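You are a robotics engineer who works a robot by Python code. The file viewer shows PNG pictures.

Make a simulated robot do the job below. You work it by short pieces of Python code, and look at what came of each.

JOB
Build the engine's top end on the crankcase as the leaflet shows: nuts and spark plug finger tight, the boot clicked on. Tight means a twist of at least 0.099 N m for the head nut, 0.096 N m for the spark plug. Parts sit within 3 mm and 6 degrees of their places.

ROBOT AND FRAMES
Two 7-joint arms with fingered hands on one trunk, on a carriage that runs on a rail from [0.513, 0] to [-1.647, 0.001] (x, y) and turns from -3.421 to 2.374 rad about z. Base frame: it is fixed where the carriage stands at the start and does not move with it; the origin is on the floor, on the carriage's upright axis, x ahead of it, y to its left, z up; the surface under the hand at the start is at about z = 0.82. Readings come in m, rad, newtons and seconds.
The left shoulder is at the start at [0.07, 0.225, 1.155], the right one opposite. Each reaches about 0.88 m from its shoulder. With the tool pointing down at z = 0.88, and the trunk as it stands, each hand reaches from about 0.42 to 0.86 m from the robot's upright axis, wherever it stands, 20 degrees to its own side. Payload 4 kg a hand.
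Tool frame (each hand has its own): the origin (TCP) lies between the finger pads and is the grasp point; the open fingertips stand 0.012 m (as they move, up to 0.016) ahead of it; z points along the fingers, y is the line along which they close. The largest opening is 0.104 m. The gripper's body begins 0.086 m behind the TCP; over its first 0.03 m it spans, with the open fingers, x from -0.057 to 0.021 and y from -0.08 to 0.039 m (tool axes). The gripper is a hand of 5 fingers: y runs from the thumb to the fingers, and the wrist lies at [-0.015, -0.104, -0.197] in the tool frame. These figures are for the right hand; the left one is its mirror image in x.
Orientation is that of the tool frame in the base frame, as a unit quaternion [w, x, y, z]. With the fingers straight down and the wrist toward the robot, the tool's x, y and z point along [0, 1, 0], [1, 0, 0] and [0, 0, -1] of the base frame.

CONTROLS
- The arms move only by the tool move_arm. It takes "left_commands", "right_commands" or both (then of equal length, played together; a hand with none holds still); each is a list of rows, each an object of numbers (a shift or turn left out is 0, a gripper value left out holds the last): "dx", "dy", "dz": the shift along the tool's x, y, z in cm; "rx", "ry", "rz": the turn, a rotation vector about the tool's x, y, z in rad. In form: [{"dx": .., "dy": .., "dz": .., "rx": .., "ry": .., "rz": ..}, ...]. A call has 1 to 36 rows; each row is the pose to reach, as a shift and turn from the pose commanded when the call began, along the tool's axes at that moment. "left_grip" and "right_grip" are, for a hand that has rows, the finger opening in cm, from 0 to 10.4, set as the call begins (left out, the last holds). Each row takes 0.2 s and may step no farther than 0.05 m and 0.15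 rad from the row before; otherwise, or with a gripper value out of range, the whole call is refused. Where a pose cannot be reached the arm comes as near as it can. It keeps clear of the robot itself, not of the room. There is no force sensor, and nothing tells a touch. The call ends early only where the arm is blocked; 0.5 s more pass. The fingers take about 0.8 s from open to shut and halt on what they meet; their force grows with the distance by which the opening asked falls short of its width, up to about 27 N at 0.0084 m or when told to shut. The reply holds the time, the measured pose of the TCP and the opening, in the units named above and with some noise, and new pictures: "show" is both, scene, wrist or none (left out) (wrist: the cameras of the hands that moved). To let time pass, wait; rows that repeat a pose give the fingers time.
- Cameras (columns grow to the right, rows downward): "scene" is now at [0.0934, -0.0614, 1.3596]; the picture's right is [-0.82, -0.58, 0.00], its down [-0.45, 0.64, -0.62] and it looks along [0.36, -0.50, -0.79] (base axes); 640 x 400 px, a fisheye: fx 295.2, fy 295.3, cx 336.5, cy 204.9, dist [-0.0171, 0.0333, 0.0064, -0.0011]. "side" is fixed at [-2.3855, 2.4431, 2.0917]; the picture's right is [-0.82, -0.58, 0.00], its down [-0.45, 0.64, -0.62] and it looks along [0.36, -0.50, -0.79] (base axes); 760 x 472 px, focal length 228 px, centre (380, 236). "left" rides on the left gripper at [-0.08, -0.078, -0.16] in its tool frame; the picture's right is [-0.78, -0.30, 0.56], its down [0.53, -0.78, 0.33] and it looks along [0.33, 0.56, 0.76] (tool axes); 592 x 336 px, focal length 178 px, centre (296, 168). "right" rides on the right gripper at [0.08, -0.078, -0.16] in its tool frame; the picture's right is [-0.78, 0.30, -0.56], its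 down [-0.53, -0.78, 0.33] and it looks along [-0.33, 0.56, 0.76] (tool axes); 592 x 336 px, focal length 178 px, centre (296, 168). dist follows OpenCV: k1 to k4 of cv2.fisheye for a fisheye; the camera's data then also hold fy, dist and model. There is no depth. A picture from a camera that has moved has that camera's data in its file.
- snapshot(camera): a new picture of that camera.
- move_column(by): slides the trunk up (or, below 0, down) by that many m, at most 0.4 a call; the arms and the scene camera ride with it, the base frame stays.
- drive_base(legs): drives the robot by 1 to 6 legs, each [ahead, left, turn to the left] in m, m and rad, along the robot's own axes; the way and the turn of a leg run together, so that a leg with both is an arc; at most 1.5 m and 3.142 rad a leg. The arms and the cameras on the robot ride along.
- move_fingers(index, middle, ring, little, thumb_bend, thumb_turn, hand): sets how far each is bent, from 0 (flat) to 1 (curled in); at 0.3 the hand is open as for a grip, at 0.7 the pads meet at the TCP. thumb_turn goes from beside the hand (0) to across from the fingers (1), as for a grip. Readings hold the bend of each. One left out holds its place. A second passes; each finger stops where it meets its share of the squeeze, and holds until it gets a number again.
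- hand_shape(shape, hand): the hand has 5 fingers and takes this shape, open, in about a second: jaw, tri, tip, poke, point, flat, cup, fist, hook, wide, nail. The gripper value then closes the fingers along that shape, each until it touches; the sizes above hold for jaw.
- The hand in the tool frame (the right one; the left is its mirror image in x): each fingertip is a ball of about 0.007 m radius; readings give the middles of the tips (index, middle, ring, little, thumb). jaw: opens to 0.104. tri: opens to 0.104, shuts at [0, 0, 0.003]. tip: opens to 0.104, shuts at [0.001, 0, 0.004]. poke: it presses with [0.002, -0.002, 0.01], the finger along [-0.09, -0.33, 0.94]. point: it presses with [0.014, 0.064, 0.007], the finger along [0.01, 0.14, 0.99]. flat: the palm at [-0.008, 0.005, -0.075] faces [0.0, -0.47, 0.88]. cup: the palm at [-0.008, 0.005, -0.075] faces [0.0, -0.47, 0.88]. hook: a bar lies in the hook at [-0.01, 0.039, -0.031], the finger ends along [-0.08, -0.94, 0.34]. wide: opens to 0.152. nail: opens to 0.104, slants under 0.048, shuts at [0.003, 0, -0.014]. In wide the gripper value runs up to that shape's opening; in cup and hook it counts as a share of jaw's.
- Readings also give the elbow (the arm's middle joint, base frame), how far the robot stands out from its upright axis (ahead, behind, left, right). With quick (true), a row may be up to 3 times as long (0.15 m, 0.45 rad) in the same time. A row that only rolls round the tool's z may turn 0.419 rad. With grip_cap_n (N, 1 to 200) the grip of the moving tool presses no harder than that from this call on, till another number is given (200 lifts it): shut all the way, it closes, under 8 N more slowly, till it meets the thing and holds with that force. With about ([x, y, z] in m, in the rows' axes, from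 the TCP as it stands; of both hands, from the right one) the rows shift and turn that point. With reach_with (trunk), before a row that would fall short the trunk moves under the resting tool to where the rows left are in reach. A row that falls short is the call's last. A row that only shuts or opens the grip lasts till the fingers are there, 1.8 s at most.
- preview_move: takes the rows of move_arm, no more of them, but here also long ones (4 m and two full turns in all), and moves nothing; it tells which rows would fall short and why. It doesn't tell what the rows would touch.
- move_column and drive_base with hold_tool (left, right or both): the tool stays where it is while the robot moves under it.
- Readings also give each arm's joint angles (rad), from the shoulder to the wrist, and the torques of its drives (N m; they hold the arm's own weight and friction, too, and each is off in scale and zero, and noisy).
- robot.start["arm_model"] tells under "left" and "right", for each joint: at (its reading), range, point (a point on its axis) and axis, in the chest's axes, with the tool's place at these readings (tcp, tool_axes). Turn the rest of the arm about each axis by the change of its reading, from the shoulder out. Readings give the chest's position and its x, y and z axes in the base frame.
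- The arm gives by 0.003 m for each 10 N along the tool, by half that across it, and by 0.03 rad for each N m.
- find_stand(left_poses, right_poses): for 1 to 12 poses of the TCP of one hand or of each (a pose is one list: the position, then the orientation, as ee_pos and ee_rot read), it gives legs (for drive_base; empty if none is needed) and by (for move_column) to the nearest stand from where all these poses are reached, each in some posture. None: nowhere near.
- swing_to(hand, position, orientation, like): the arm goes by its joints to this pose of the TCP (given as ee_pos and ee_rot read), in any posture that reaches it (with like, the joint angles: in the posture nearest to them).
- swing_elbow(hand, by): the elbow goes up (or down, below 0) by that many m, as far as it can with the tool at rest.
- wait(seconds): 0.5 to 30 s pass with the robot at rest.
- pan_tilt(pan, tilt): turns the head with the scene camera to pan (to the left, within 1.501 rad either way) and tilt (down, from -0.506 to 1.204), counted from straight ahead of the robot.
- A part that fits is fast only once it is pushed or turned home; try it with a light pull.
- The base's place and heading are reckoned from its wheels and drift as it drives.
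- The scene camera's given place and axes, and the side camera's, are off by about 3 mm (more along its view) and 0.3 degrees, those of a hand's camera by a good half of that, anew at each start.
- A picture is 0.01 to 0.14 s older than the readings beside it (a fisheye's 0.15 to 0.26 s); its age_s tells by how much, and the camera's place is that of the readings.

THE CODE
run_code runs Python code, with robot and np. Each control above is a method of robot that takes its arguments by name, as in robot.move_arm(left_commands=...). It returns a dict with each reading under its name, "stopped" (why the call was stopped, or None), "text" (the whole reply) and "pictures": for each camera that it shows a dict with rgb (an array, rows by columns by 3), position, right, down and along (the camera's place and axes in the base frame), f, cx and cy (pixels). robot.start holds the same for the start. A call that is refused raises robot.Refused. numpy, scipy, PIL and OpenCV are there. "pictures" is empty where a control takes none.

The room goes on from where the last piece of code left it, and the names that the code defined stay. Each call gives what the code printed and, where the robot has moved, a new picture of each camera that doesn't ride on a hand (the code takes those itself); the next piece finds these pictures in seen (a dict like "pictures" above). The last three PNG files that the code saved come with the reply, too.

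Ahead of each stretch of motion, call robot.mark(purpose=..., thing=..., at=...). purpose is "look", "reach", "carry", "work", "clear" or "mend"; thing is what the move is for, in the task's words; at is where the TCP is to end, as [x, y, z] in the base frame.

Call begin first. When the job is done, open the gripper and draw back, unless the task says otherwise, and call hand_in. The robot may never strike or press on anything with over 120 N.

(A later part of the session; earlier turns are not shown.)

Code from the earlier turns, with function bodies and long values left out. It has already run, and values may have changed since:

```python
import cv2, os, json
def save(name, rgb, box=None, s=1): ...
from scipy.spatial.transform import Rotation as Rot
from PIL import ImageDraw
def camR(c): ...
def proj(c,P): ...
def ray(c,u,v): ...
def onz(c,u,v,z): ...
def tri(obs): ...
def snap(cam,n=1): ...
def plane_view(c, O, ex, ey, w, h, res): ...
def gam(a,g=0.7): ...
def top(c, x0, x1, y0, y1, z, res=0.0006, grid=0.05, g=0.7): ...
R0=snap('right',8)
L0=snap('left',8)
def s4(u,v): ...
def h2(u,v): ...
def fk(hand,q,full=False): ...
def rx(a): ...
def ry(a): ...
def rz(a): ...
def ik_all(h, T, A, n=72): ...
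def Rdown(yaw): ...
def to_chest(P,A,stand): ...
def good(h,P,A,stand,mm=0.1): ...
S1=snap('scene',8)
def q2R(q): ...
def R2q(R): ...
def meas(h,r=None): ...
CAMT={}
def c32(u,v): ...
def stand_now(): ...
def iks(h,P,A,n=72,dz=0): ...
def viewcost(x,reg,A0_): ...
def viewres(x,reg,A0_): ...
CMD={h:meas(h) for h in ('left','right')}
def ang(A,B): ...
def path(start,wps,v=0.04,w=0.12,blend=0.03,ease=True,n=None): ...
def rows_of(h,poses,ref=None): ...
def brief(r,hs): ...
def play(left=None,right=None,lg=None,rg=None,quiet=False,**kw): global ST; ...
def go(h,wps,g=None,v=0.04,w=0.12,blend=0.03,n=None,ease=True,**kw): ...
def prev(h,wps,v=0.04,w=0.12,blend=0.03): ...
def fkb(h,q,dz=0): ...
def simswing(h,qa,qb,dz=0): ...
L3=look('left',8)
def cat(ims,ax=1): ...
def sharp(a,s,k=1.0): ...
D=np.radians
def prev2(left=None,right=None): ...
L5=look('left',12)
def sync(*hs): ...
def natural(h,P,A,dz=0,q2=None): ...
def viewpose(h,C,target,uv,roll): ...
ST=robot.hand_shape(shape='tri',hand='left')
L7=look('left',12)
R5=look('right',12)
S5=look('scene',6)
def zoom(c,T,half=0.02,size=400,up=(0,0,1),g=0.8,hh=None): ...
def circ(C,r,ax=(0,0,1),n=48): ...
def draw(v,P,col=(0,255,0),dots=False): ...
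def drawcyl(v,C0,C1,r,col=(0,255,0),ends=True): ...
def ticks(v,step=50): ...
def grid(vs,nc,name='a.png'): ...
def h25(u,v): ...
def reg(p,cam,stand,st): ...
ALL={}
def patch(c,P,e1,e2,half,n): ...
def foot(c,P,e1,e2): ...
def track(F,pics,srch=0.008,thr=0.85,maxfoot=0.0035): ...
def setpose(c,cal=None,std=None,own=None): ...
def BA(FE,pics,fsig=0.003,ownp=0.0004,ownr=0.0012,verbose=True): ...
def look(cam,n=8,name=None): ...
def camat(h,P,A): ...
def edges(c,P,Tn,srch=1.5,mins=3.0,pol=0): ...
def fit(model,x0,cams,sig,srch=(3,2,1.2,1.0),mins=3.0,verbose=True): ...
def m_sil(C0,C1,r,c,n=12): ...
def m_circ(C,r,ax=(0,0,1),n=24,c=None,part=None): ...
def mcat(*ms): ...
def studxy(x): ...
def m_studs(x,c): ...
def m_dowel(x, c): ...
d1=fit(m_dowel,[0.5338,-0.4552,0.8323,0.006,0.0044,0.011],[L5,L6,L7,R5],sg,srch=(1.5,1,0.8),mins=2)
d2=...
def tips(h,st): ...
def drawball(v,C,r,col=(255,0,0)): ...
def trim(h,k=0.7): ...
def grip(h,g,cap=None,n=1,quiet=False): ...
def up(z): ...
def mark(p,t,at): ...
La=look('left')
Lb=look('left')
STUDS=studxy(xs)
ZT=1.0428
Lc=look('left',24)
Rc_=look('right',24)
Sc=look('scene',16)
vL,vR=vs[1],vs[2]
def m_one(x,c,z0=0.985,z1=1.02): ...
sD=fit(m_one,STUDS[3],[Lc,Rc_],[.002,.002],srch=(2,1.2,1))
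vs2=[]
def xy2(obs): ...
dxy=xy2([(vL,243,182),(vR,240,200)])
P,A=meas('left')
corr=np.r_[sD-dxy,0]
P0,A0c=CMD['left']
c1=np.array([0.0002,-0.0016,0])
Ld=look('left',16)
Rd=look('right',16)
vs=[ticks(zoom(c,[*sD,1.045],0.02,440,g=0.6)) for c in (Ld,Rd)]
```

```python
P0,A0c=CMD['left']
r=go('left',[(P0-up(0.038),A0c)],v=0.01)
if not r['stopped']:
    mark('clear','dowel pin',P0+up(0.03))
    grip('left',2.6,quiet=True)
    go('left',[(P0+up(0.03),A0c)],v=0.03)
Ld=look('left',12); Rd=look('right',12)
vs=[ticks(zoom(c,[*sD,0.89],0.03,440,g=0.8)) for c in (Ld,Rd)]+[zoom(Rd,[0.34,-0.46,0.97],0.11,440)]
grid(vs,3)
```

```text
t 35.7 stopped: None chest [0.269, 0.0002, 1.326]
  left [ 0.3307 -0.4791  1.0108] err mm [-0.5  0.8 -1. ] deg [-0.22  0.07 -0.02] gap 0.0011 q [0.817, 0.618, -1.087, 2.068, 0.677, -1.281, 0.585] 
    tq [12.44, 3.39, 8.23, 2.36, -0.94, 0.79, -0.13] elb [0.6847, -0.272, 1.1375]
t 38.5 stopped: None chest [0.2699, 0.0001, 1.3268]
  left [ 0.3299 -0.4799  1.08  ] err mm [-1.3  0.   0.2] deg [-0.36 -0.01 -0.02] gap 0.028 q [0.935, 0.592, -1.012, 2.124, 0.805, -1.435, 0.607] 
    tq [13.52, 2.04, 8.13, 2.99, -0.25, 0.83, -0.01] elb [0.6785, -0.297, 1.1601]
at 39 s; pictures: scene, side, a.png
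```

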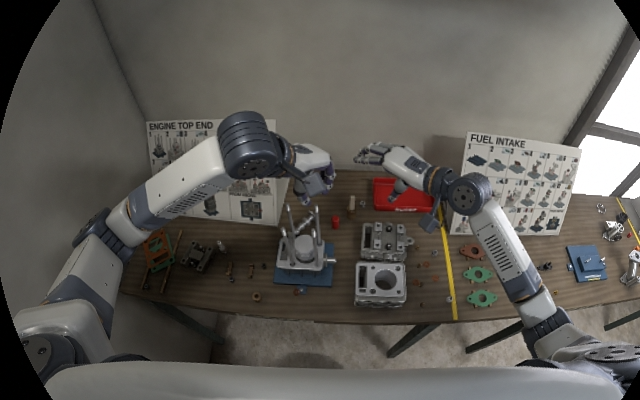

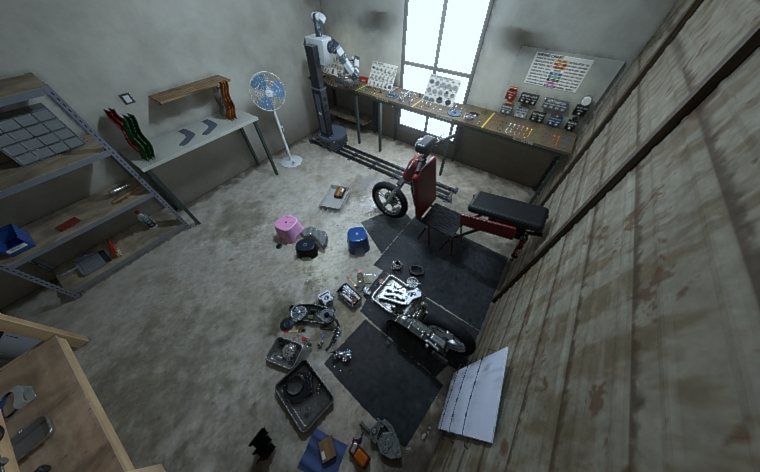

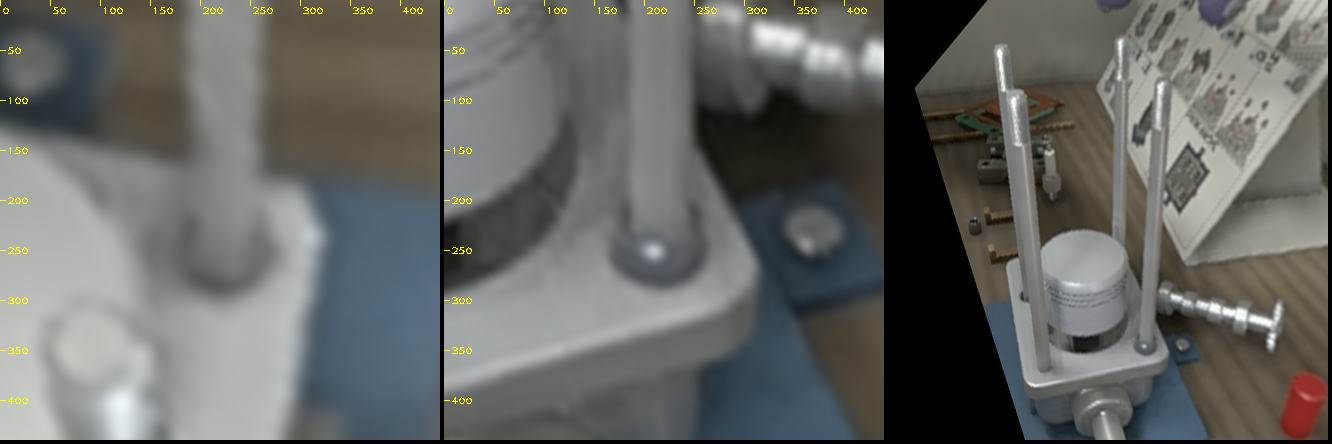

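```python
Ag=Rdown(D(-92)); Pg=np.array([0.4736,-0.4310,0.8345])-Ag[:,1]*0.0017
mark('reach','second dowel pin',Pg)
go('left',[(np.array([0.47,-0.435,1.09]),Rdown(D(-110))),(np.array([0.495,-0.425,1.0]),Rdown(D(-98))),(Pg+[0.003,0,0.035],Ag)],v=0.04,blend=0.025)
Le=look('left',12)
d2=fit(m_dowel,[*onz(Le,*proj(Le,d2[:3]),0.8335),*d1[3:5],0.0125],[Le],[.003,.003,.0001,.0001,.0001,.0002],srch=(2.5,1.5,1,0.8),mins=2); print(d2)
v=zoom(Le,d2[:3],0.03,440,g=0.6); draw(v,m_dowel(d2,Le)[0],dots=True)
grid([v,cv2.resize(gam(Le['rgb']).astype(np.uint8),None,fx=1.4,fy=1.4)],2)
```

```text
t 41.2 stopped: None chest [0.2699, -0.0001, 1.3269]
  left [ 0.478  -0.4276  0.8696] err mm [1.3 1.7 0.1] deg [-0.23  0.23 -0.29] gap 0.028 q [0.356, 0.897, -1.042, 2.079, 0.161, -1.112, 1.122] 
    tq [7.25, 6.86, 6.6, 4.32, -0.61, 0.71, 0.0] elb [0.7525, -0.142, 1.1161]
  fit [('L134', 11, 0.22)]
[ 0.4729 -0.427   0.8335  0.0059  0.004   0.0125]
at 42 s; pictures: scene, side, a.png
```

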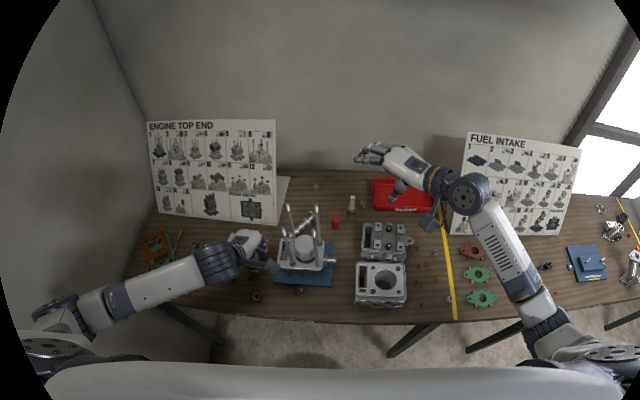

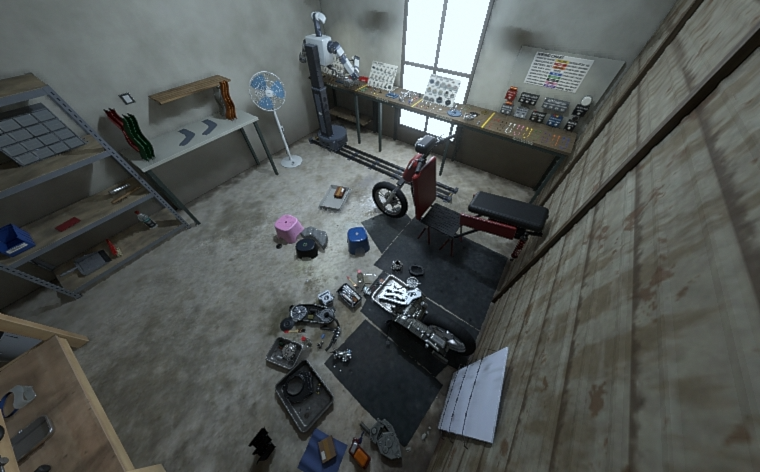

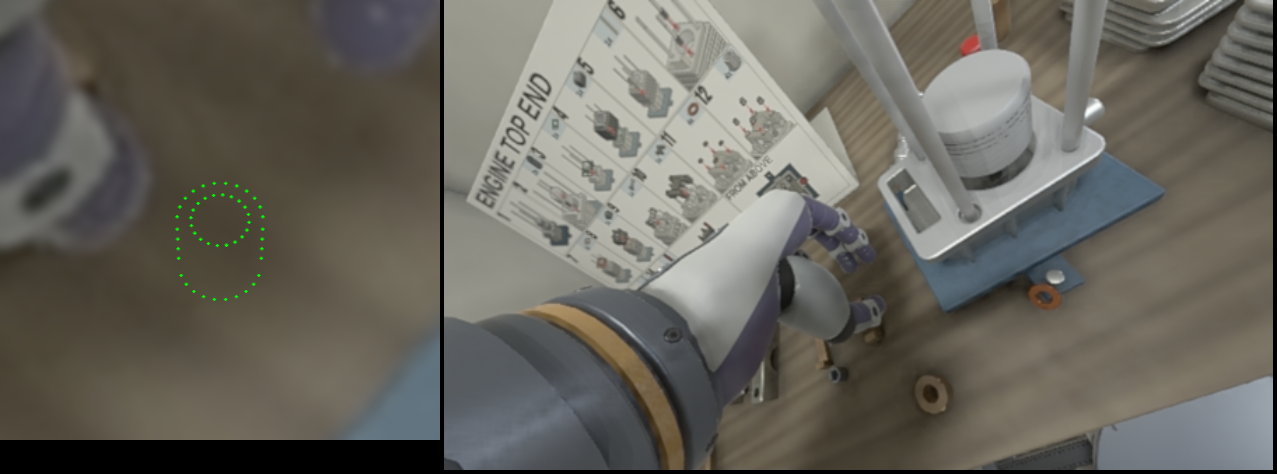

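```python
ims=[]
for c in (L7,La,Lb,Lc,Sc,Ld,Le,S5):
    im=top(c,0.42,0.62,-0.52,-0.32,0.827,0.00062,g=0.6); ImageDraw.Draw(im).text((140,300),c['name'],fill=(255,255,255)); ims.append(np.array(im))
grid(ims,4)
```

```text
at 42 s; pictures: a.png
```

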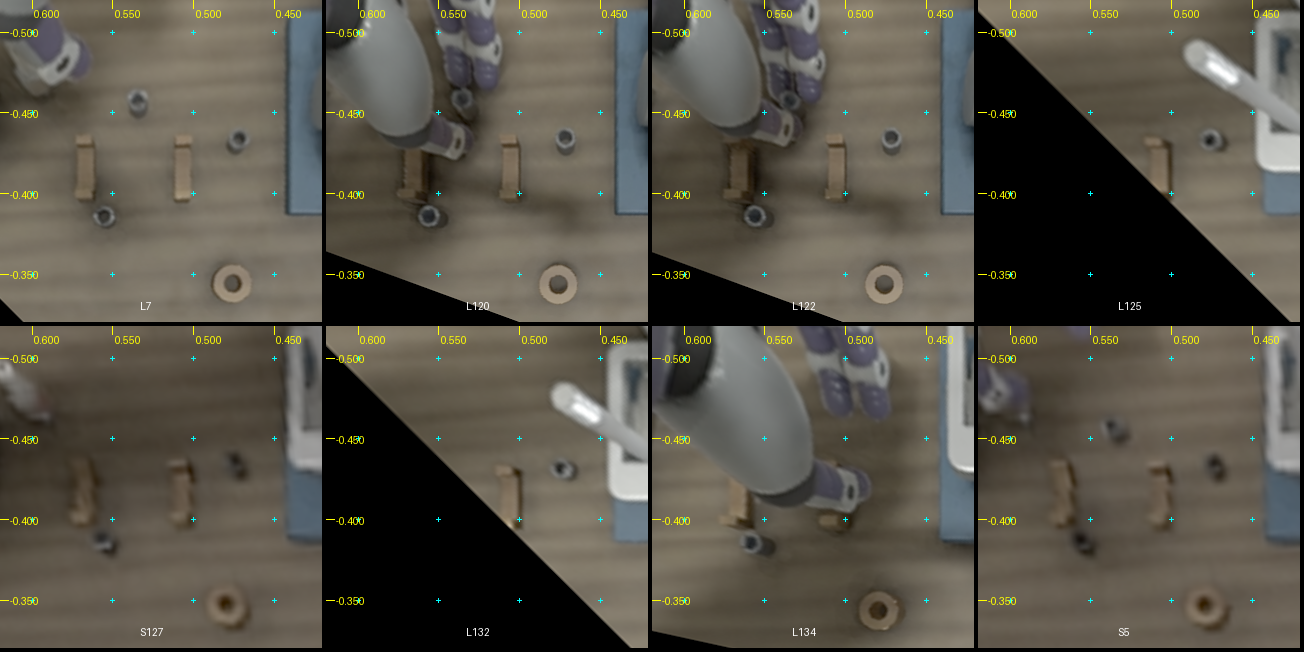

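```python
Le=look('left',12); Re=look('right',12); Se=look('scene',12)
save('a.png',gam(Le['rgb'],0.7),(250,0,592,336),3.5)
top(Se,0.2,0.95,-0.78,-0.28,0.825,0.0006,g=0.6).save('b.png')
save('c.png',gam(Re['rgb'],0.7),(0,0,300,336),3)
```

```text
at 42 s; pictures: a.png, b.png, c.png
```

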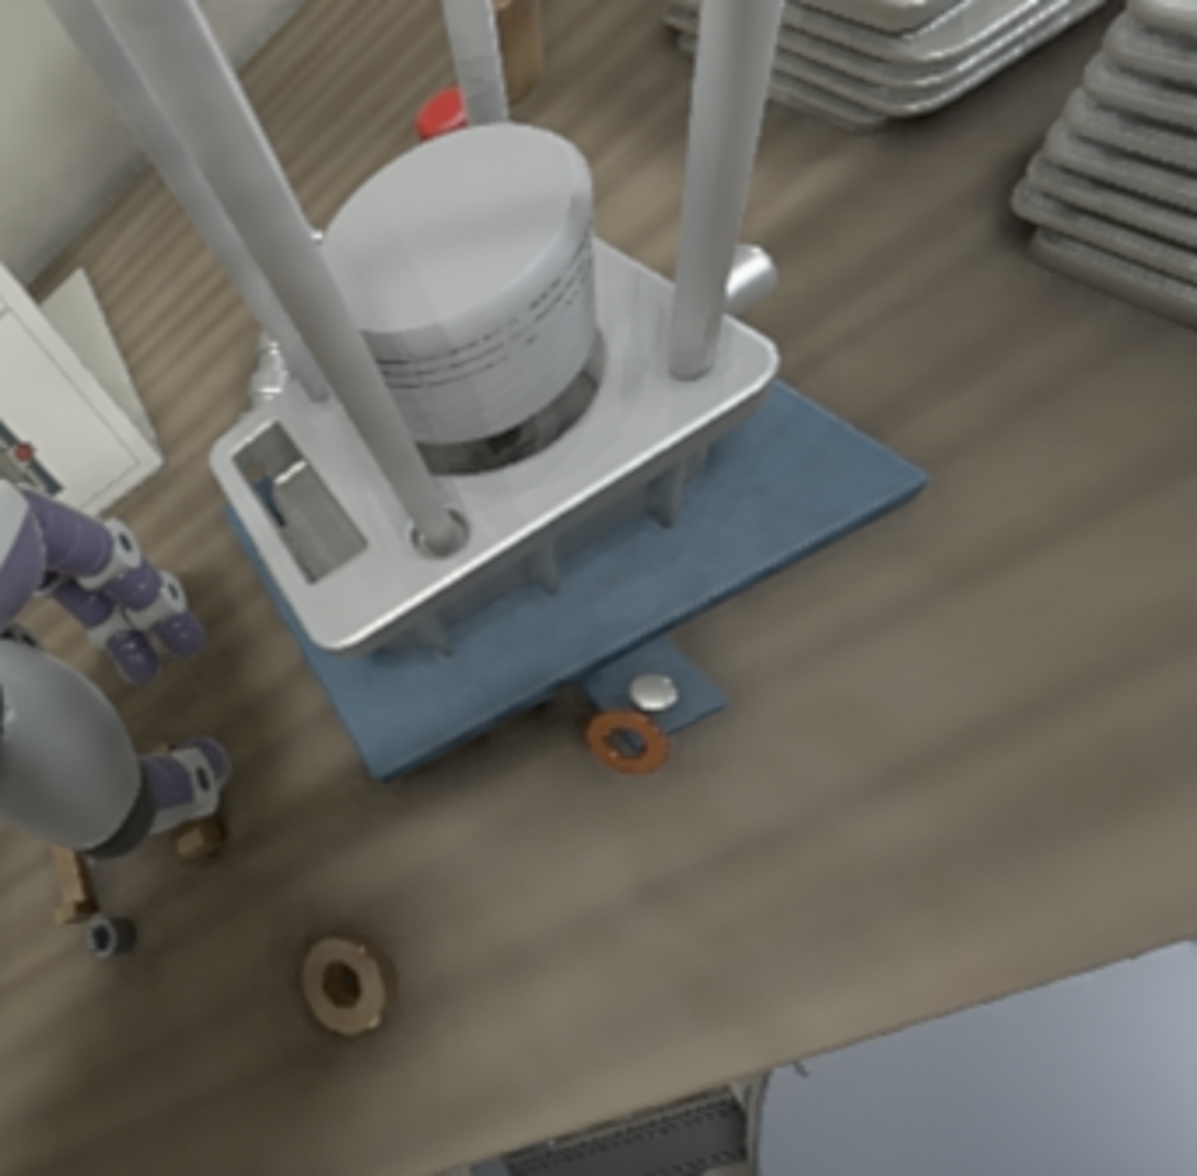

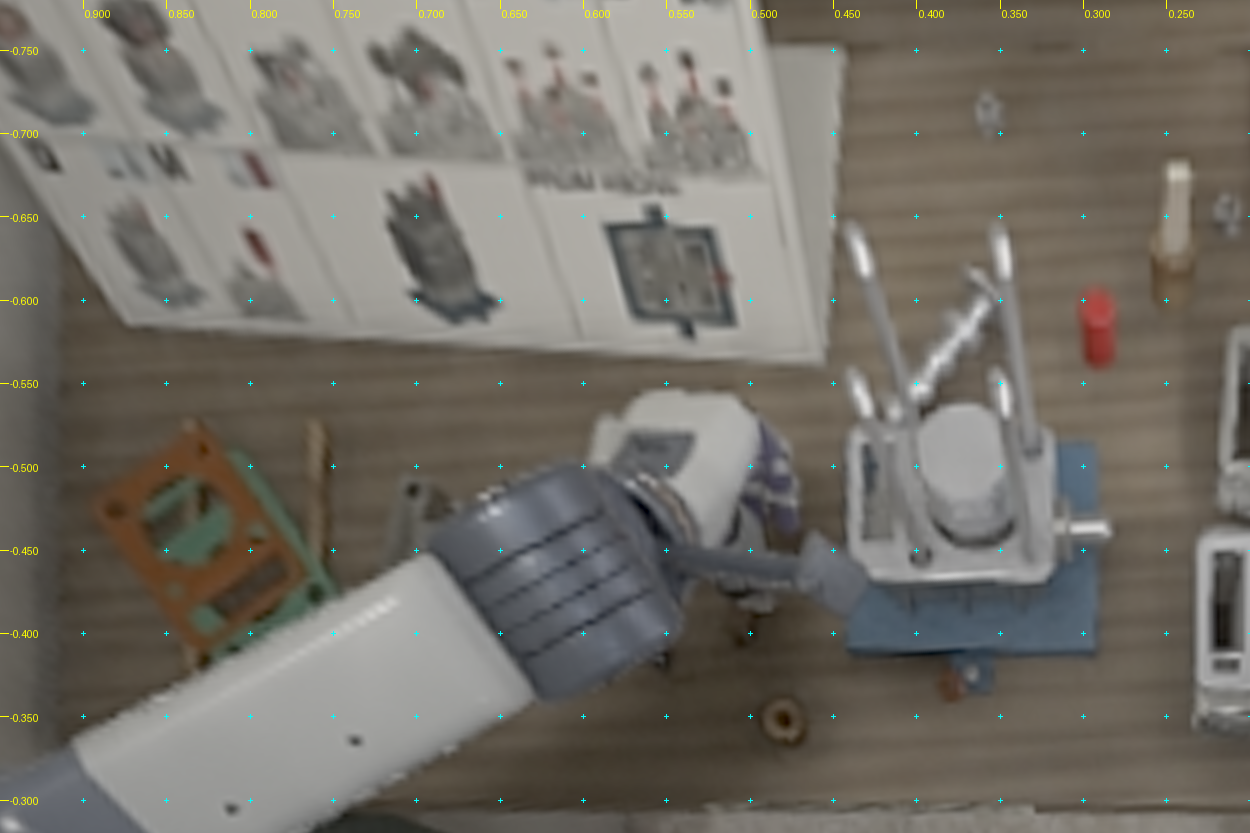

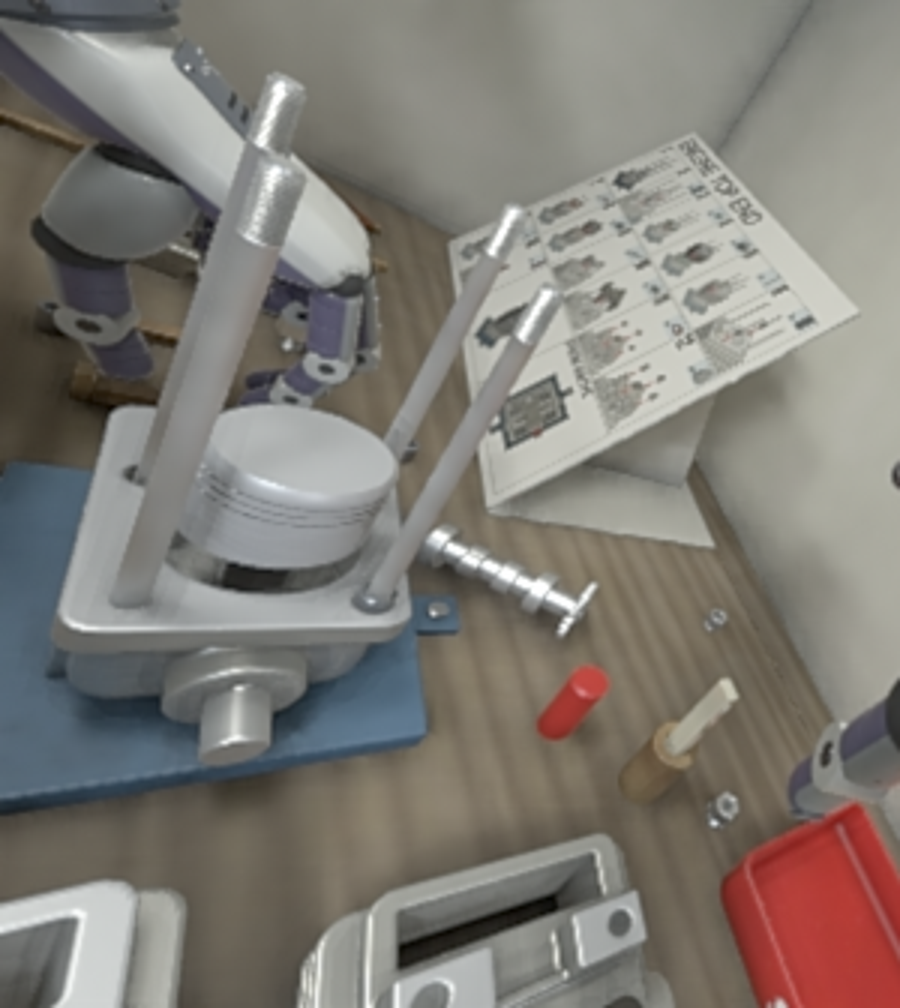

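```python
Pn=onz(Re,410/3-0.33,452/3-0.33,0.827); print(Pn)
grid([ticks(zoom(c,Pn,0.05,420,g=0.7)) for c in (Rd,Re,Le)],3)
```

```text
[ 0.5    -0.5218  0.827 ]
at 42 s; pictures: a.png
```

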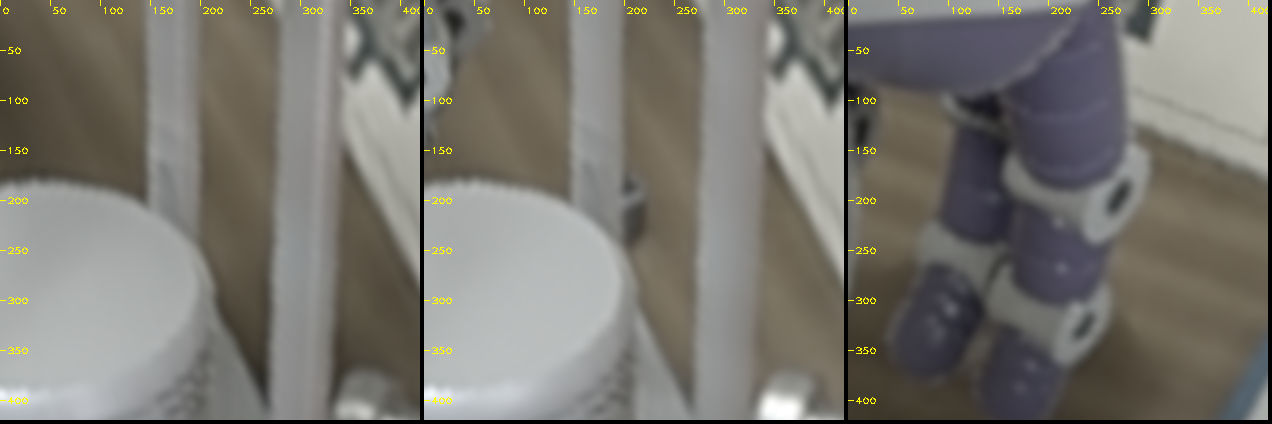

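```python
trim('left',0.5)
Ag=Rdown(D(-125)); Pg=np.array([0.502,-0.519,0.8345])-Ag[:,1]*0.0017
mark('reach','second dowel pin',Pg)
go('left',[(Pg+[0,0,0.03],Ag)],v=0.03)
Le=look('left',12); Re=look('right',8)
v=zoom(Le,[0.502,-0.519,0.83],0.03,440,g=0.6)
grid([ticks(v),cv2.resize(gam(Le['rgb']).astype(np.uint8),None,fx=1.4,fy=1.4)],2)
```

```text
t 43.3 stopped: None chest [0.2699, 0.0001, 1.3269]
  left [ 0.501  -0.5194  0.8626] err mm [-2.  -1.8 -1.9] deg [ 0.18 -0.18  0.09] gap 0.028 q [0.733, 0.918, -1.25, 1.684, 0.915, -0.637, 0.192] 
    tq [11.89, 5.38, 7.93, 2.98, -0.04, 1.0, -0.02] elb [0.7643, -0.2054, 1.1675]
at 43 s; pictures: scene, side, a.png
```

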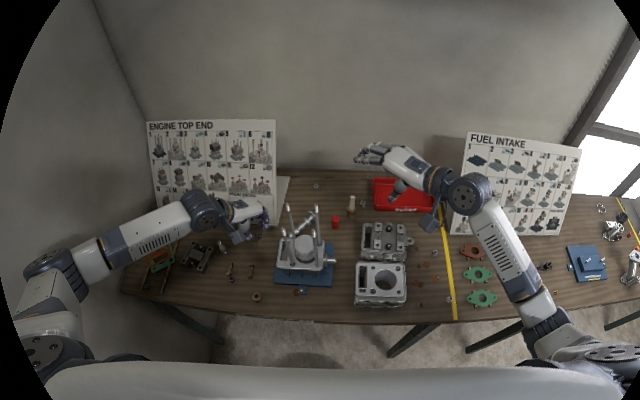

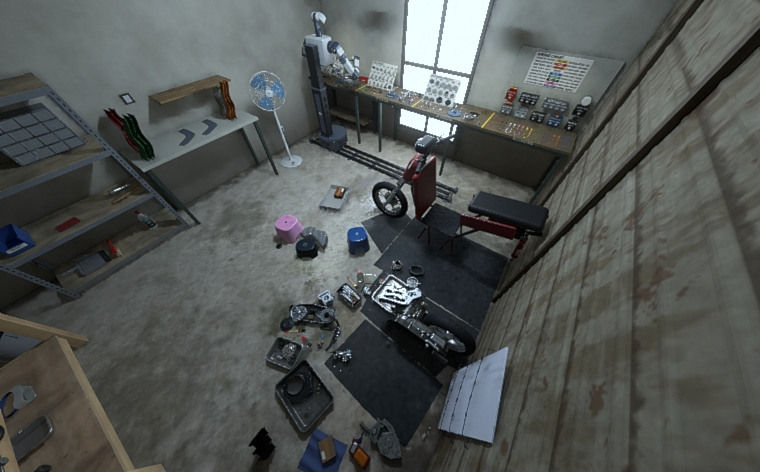

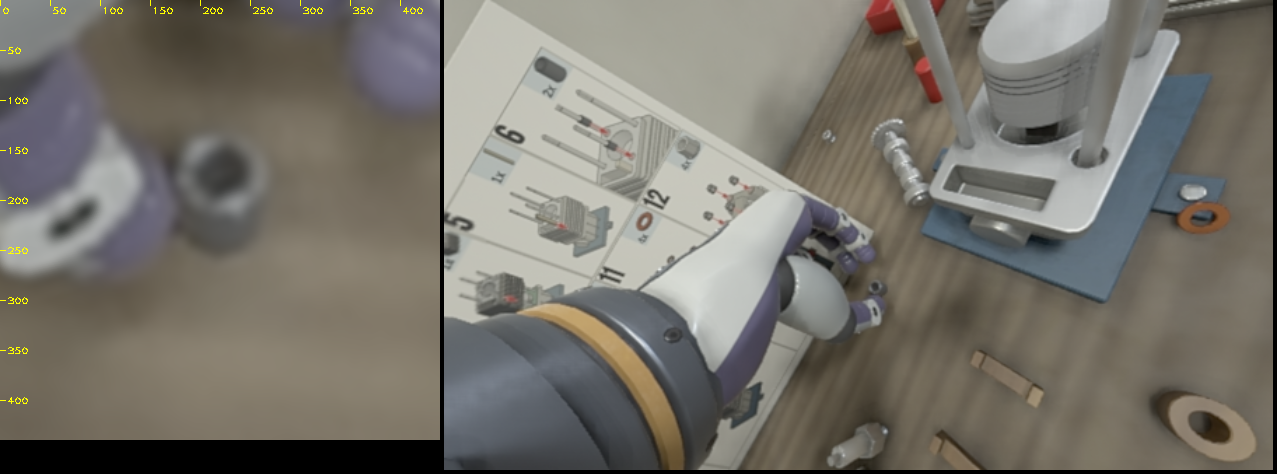

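```python
def fit_dowel(c,guess,z=0.8335):
    return fit(m_dowel,[*guess[:2],z,0.0059,0.004,0.0125],[c],[.003,.003,.0001,.0001,.0001,.0002],srch=(1.5,1,0.8),mins=2)
d2=fit_dowel(Le,onz(v,221,172,0.8335)); print(d2)
def rel(h,Pt,At=None):
    """command that brings the measured pose to Pt, At"""
    P,A=meas(h); P0,A0_=CMD[h]
    return (P0+(np.asarray(Pt)-P), A0_ if At is None else At@A.T@A0_)
Pg=np.r_[d2[:2],0.8335]-Ag[:,1]*0.002
t=rel('left',Pg)
go('left',[(t[0]+up(0.012),t[1]),t],v=0.012,blend=0.005)
r=grip('left',0,cap=6)
Lb=look('left',8)
if 0.002<r['left_finger_gap']<0.013:
    Ah=Rdown(D(-125)); Ph=np.r_[STUDS[0]+[0.0005,0],ZT+0.012+0.007]-Ah@[-0.0012,0.003,0]
    mark('carry','second dowel pin',Ph)
    P0,A0c=CMD['left']
    pl=path(CMD['left'],[(P0+up(0.02),A0c)],v=0.01,ease=False)+path((P0+up(0.02),A0c),[(np.array([0.48,-0.47,1.085]),Ah),(Ph+up(0.022),Ah),(Ph,Ah)],v=0.035,blend=0.02)
    play(left=pl)
    Lc=look('left',16); Rc_=look('right',16); print(ST['left_fingertips'])
    vs=[ticks(zoom(c,[*STUDS[0],1.05],0.02,440,g=0.6)) for c in (Lc,Rc_)]+[ticks(zoom(Lb,Pg,0.02,440,g=0.55))]
    grid(vs,3)
```

```text
fit [('L138', 49, 0.15)]
[ 0.5028 -0.5245  0.8335  0.006   0.0039  0.0126]
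t 44.5 stopped: None chest [0.2699, -0.0, 1.3269]
  left [ 0.5059 -0.5221  0.8344] err mm [ 0. -1. -1.] deg [ 0.18 -0.18  0.2 ] gap 0.028 q [0.709, 0.881, -1.264, 1.597, 0.925, -0.576, 0.147] 
    tq [11.36, 5.65, 8.07, 2.86, -0.02, 1.12, -0.08] elb [0.756, -0.2089, 1.155]
t 46.1 stopped: None chest [0.2699, -0.0001, 1.3269]
  left [ 0.506  -0.5223  0.8342] err mm [ 0.1 -1.2 -1.2] deg [ 0.18 -0.18  0.2 ] gap 0.0053 q [0.709, 0.881, -1.264, 1.595, 0.923, -0.576, 0.147] 
    tq [11.63, 6.0, 7.86, 2.88, 0.03, 1.07, -0.08] elb [0.756, -0.2089, 1.155]
   tips [[-0.0073, 0.0065, 0.0037], [0.0092, 0.0119, 0.0038], [0.0247, -0.0071, -0.0573], [0.0361, -0.008, -0.0638], [-0.001, -0.0097, 0.002]]
t 49.4 stopped: None chest [0.2703, -0.0001, 1.3268]
  left [ 0.3878 -0.419   1.0616] err mm [-1.6 -0.9 -0.2] deg [ 0.18 -0.18  0.2 ] gap 0.0042 q [0.972, 0.901, -1.176, 2.353, 0.831, -1.264, 0.73] 
    tq [10.61, 3.57, 7.61, 2.04, -0.34, 0.95, -0.11] elb [0.7576, -0.2412, 1.2068]
[[-0.009, 0.005, 0.0029], [0.0096, 0.01, 0.0047], [0.0252, -0.0052, -0.0651], [0.037, -0.0057, -0.0701], [0.0002, -0.0107, 0.0038]]
at 49 s; pictures: scene, side, a.png
```

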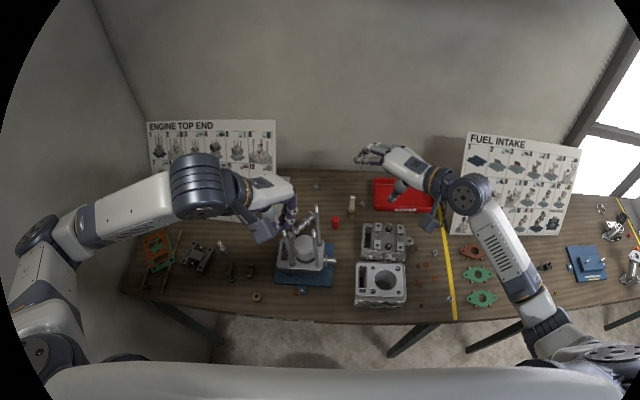

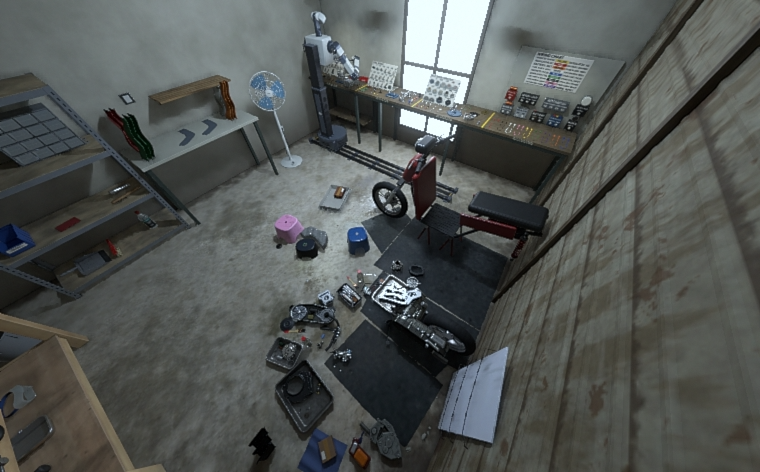

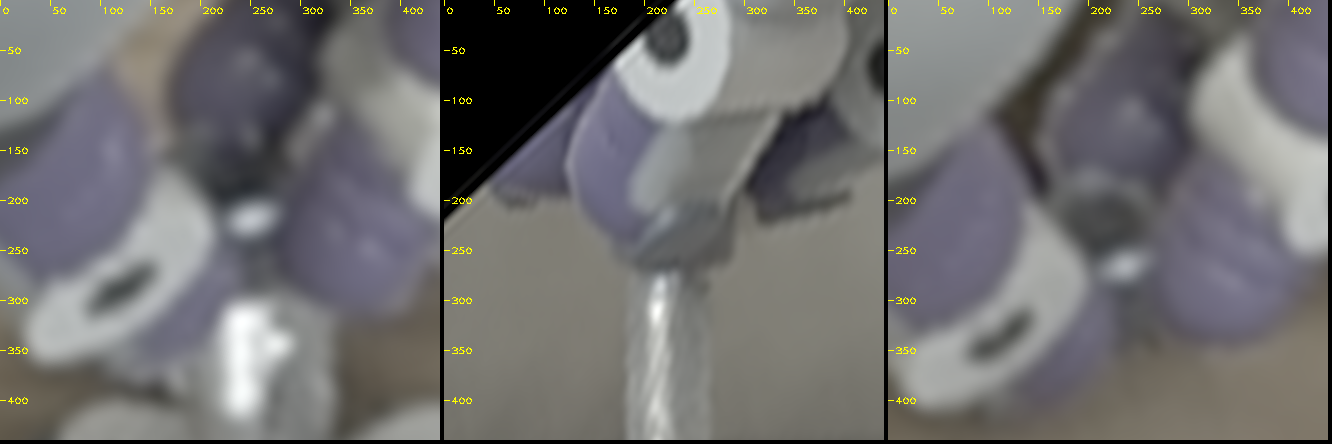

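```python
def circum(tp):
    a,b,c=[np.array(t[:2]) for t in tp]; M=2*np.array([b-a,c-a]); x=np.linalg.solve(M,[b@b-a@a,c@c-a@a]); return x,np.linalg.norm(x-a)
tp=np.array(ST['left_fingertips'])[[0,1,4]]; cc,rr=circum(tp); P,A=meas('left'); Cd=P+A@[cc[0],cc[1],0.0005]; print(cc,rr,Cd)
sA=fit(m_one,STUDS[0],[Lc],[.001,.001],srch=(2,1.2,1)); print(sA)
vs=[]
for c in (Lc,Rc_):
    v=zoom(c,[*STUDS[0],1.04],0.03,600,g=0.6); draw(v,m_one(sA,c)[0],dots=True); draw(v,circ([*sA,1.0435],0.003),(255,255,0),True)
    drawcyl(v,Cd,Cd-up(0.0125),0.006)
    for t in tips('left',ST)[[0,1,4]]: drawball(v,t,0.007)
    vs.append(ticks(v))
grid(vs,2)
```

```text
[0.0021 0.0009] 0.011786169248188049 [ 0.389  -0.4209  1.0611]
  fit [('L141', 29, 0.29)]
[ 0.3857 -0.4203]
at 49 s; pictures: a.png
```

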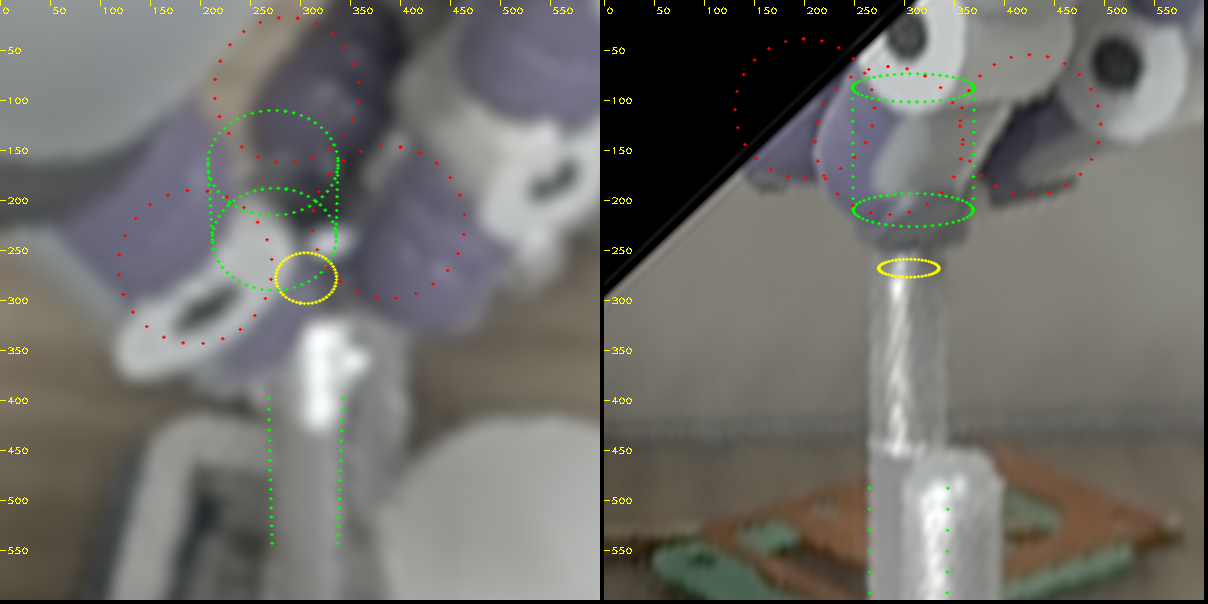

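```python
for nm,c in ALL.items():
    if c['cam']=='left' and 'st' in c:
        P,A=meas('left',c['st']); p,R=c['raw']
        print(nm,c['st']['t'],(A.T@(p-P)*1000).round(1),np.degrees(Rot.from_matrix(CAMT['left'][1].T@A.T@R).as_rotvec()).round(2),proj(c,P).round(1),c['age_s'])
grid([cv2.resize(gam(c['rgb'][175:235,285:345],0.6).astype(np.uint8),None,fx=7,fy=7,interpolation=cv2.INTER_LANCZOS4) for c in (ALL['L125'],Lb,Lc)],3)
```

```text
L2 11.0 [ -81.2  -77.8 -161. ] [0.2  0.07 0.07] [297.3 200. ] 0.025
L3 16.1 [ -81.7  -76.6 -158.9] [ 0.14  0.03 -0.06] [296.7 200.4] 0.049
L4 17.3 [ -79.8  -77.6 -160.4] [ 0.21  0.12 -0.06] [297.7 200. ] 0.051
L5 18.7 [ -80.1  -76.6 -161. ] [ 0.2  -0.01 -0.07] [298.5 199.8] 0.029
L6 20.6 [ -80.3  -79.  -159.8] [ 0.19  0.19 -0.06] [297.2 199.4] 0.036
L7 24.9 [ -80.9  -77.1 -160.6] [0.25 0.03 0.14] [297.9 201. ] 0.025
L120 26.7 [ -81.3  -77.  -160.3] [ 0.11 -0.01  0.01] [297.5 200.7] 0.048
L122 27.5 [ -81.   -76.9 -160.5] [ 0.13  0.08 -0.02] [297.5 200.7] 0.032
L123 32.0 [ -80.2  -78.2 -160.4] [ 0.15 -0.02 -0.02] [298.  199.4] 0.039
L125 32.0 [ -80.2  -78.2 -160.4] [ 0.15 -0.02 -0.02] [298.  199.4] 0.039
L128 32.9 [ -80.5  -76.1 -160.4] [ 0.06  0.1  -0.03] [298. 201.] 0.024
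L130 34.3 [ -79.8  -76.2 -160.2] [ 0.14  0.1  -0.08] [298.3 200.8] 0.026
L132 38.5 [ -81.3  -76.8 -159.7] [ 0.05  0.13 -0.16] [296.8 200.6] 0.032
L134 41.2 [ -81.1  -77.4 -161.3] [ 0.21  0.04 -0.04] [297.8 200.8] 0.036
L135 41.2 [ -81.1  -77.4 -161.3] [ 0.21  0.04 -0.04] [297.8 200.8] 0.036
L138 43.3 [ -81.1  -77.9 -162.2] [0.17 0.07 0.05] [298.1 200.4] 0.039
L140 46.1 [ -82.   -77.6 -161.4] [ 0.2   0.11 -0.01] [297.1 200.9] 0.026
L141 49.4 [ -83.   -77.6 -160. ] [ 0.21  0.13 -0.07] [295.5 201.2] 0.031
at 49 s; pictures: a.png
```

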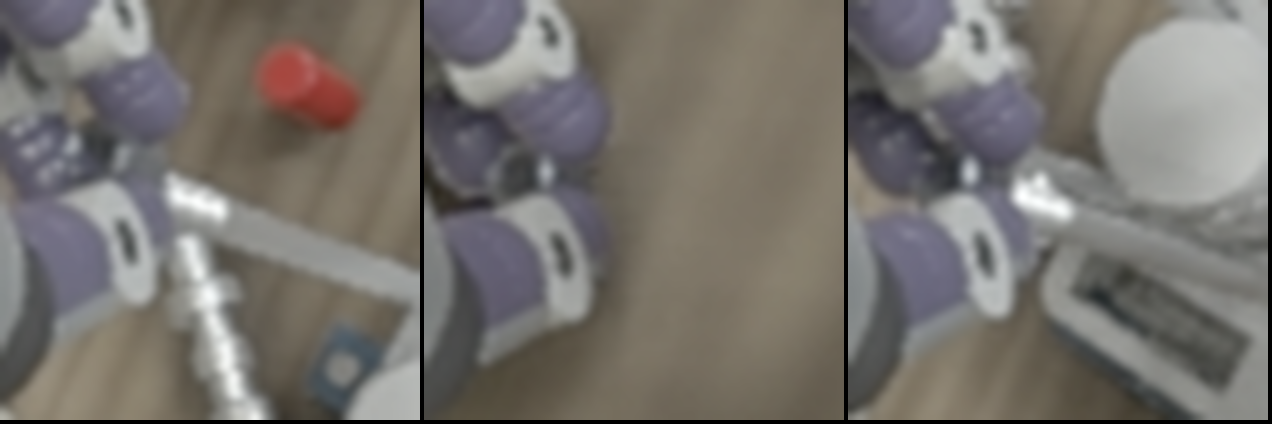

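```python
for h in ('left','right'):
    ps=[];Rs=[]
    for c in ALL.values():
        if c['cam']==h and 'st' in c:
            P,A=meas(h,c['st']); ps.append(A.T@(c['raw'][0]-P)); Rs.append(A.T@c['raw'][1])
    CAMT[h]=(np.mean(ps,0),Rot.from_matrix(Rs).mean().as_matrix()); print(h,len(ps),CAMT[h][0],np.std(ps,0))
def toolof(c):
    p,R=c['raw']; A=R@CAMT[c['cam']][1].T; return p-A@CAMT[c['cam']][0],A
print(toolof(Lc)[0],meas('left')[0],CMD['left'][0])
P0,A0c=CMD['left']; c1=np.array([0.001,-0.0001,0])
play(left=[(P0+c1-up(z),A0c) for z in (0.0005,0.002,0.004,0.007,0.011)])
Ld=look('left',12); Rd=look('right',12); print(toolof(Ld)[0])
grid([ticks(zoom(c,[*sA,1.045],0.02,440,g=0.6)) for c in (Ld,Rd)],3)
```

```text
left 18 [-0.0809 -0.0773 -0.1605] [0.0008 0.0007 0.0007]
right 13 [ 0.0808 -0.0769 -0.1604] [0.0008 0.0009 0.0009]
[ 0.386  -0.4175  1.061 ] [ 0.3878 -0.419   1.0616] [ 0.3894 -0.4181  1.0618]
t 50.8 stopped: None chest [0.2698, -0.0002, 1.3275]
  left [ 0.3888 -0.4192  1.0499] err mm [-1.6 -1.  -0.9] deg [ 0.18 -0.18  0.09] gap 0.005 q [0.948, 0.908, -1.187, 2.339, 0.808, -1.234, 0.717] 
    tq [10.27, 4.22, 7.5, 0.94, -0.97, 0.38, -0.14] elb [0.7588, -0.2393, 1.2011]
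[ 0.3893 -0.419   1.0507]
at 51 s; pictures: scene, side, a.png
```

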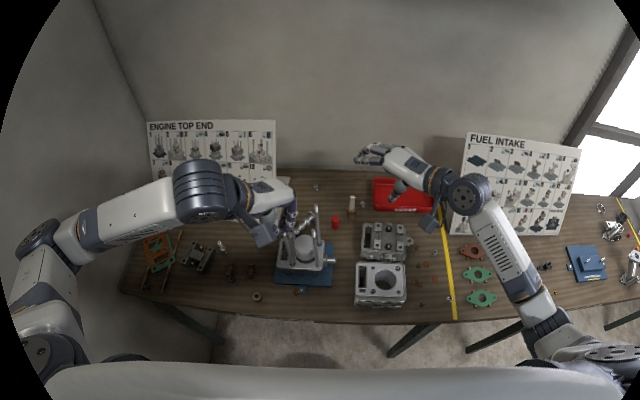

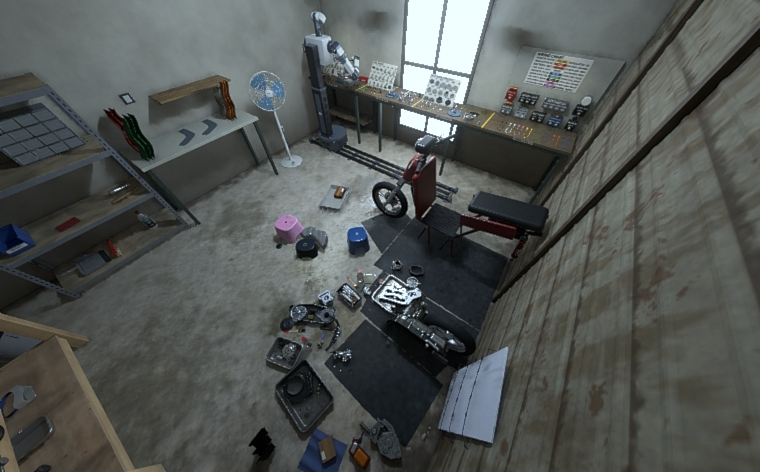

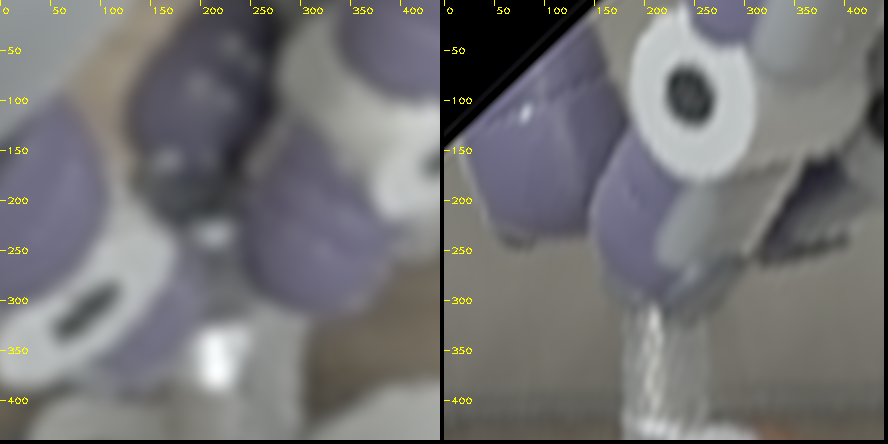

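```python
P0,A0c=CMD['left']
r=go('left',[(P0-up(0.034)+[-0.0005,0,0],A0c)],v=0.008)
Ld=look('left',12); Rd=look('right',12)
grid([ticks(zoom(c,[*sA,1.015],0.03,440,g=0.6)) for c in (Ld,Rd)],3)
```

```text
t 52.4 stopped: None chest [0.2687, 0.0, 1.3277]
  left [ 0.3879 -0.4183  1.0182] err mm [-2.  -0.1  1.4] deg [ 0.18 -0.18  0.2 ] gap 0.004 q [0.876, 0.908, -1.22, 2.309, 0.716, -1.176, 0.714] 
    tq [9.96, 5.08, 7.7, 2.38, -0.58, 0.43, -0.15] elb [0.7583, -0.2277, 1.1879]
at 52 s; pictures: scene, side, a.png
```

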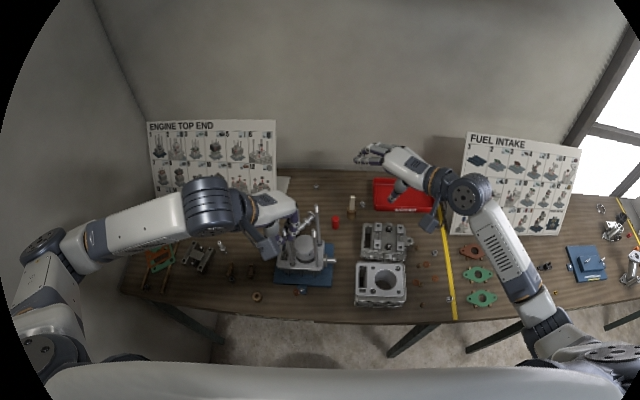

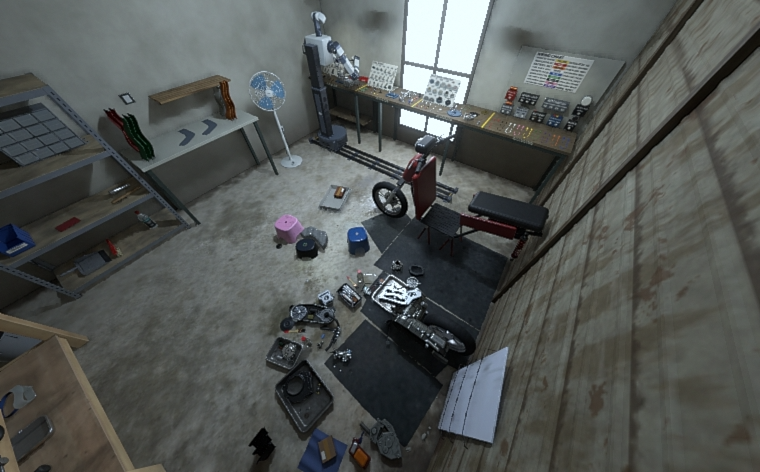

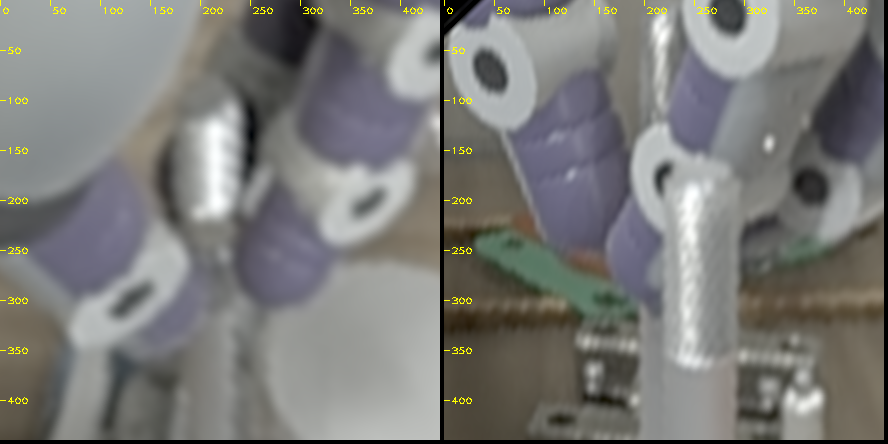

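```python
P0,A0c=CMD['left']
mark('clear','second dowel pin',P0+up(0.06))
grip('left',2.6,quiet=True)
go('left',[(P0+up(0.055),A0c)],v=0.03)
Ld=look('left',12); Rd=look('right',12); Sd=look('scene',16)
grid([ticks(zoom(c,[*sA,0.887],0.025,330,g=0.8)) for c in (Ld,Rd)]+[ticks(zoom(c,[*sD,0.887],0.025,330,g=0.8)) for c in (Ld,Rd)],4)
ims=[]
for c in (L0,R0,S1,L3,L5,Sd):
    im=top(c,0.73,0.93,-0.55,-0.30,0.832,0.00046,g=0.65); ImageDraw.Draw(im).text((140,520),c['name'],fill=(255,255,255)); ims.append(np.array(im))
grid(ims,3,'b.png')
```

```text
t 54.9 stopped: None chest [0.2689, -0.0001, 1.3275]
  left [ 0.3886 -0.4181  1.0731] err mm [-1.3  0.1  1.3] deg [ 0.18 -0.18  0.2 ] gap 0.0258 q [1.005, 0.908, -1.171, 2.36, 0.866, -1.274, 0.731] 
    tq [11.12, 3.62, 7.75, 1.78, -0.3, 0.85, -0.11] elb [0.7586, -0.2462, 1.2125]
at 55 s; pictures: scene, side, a.png, b.png
```

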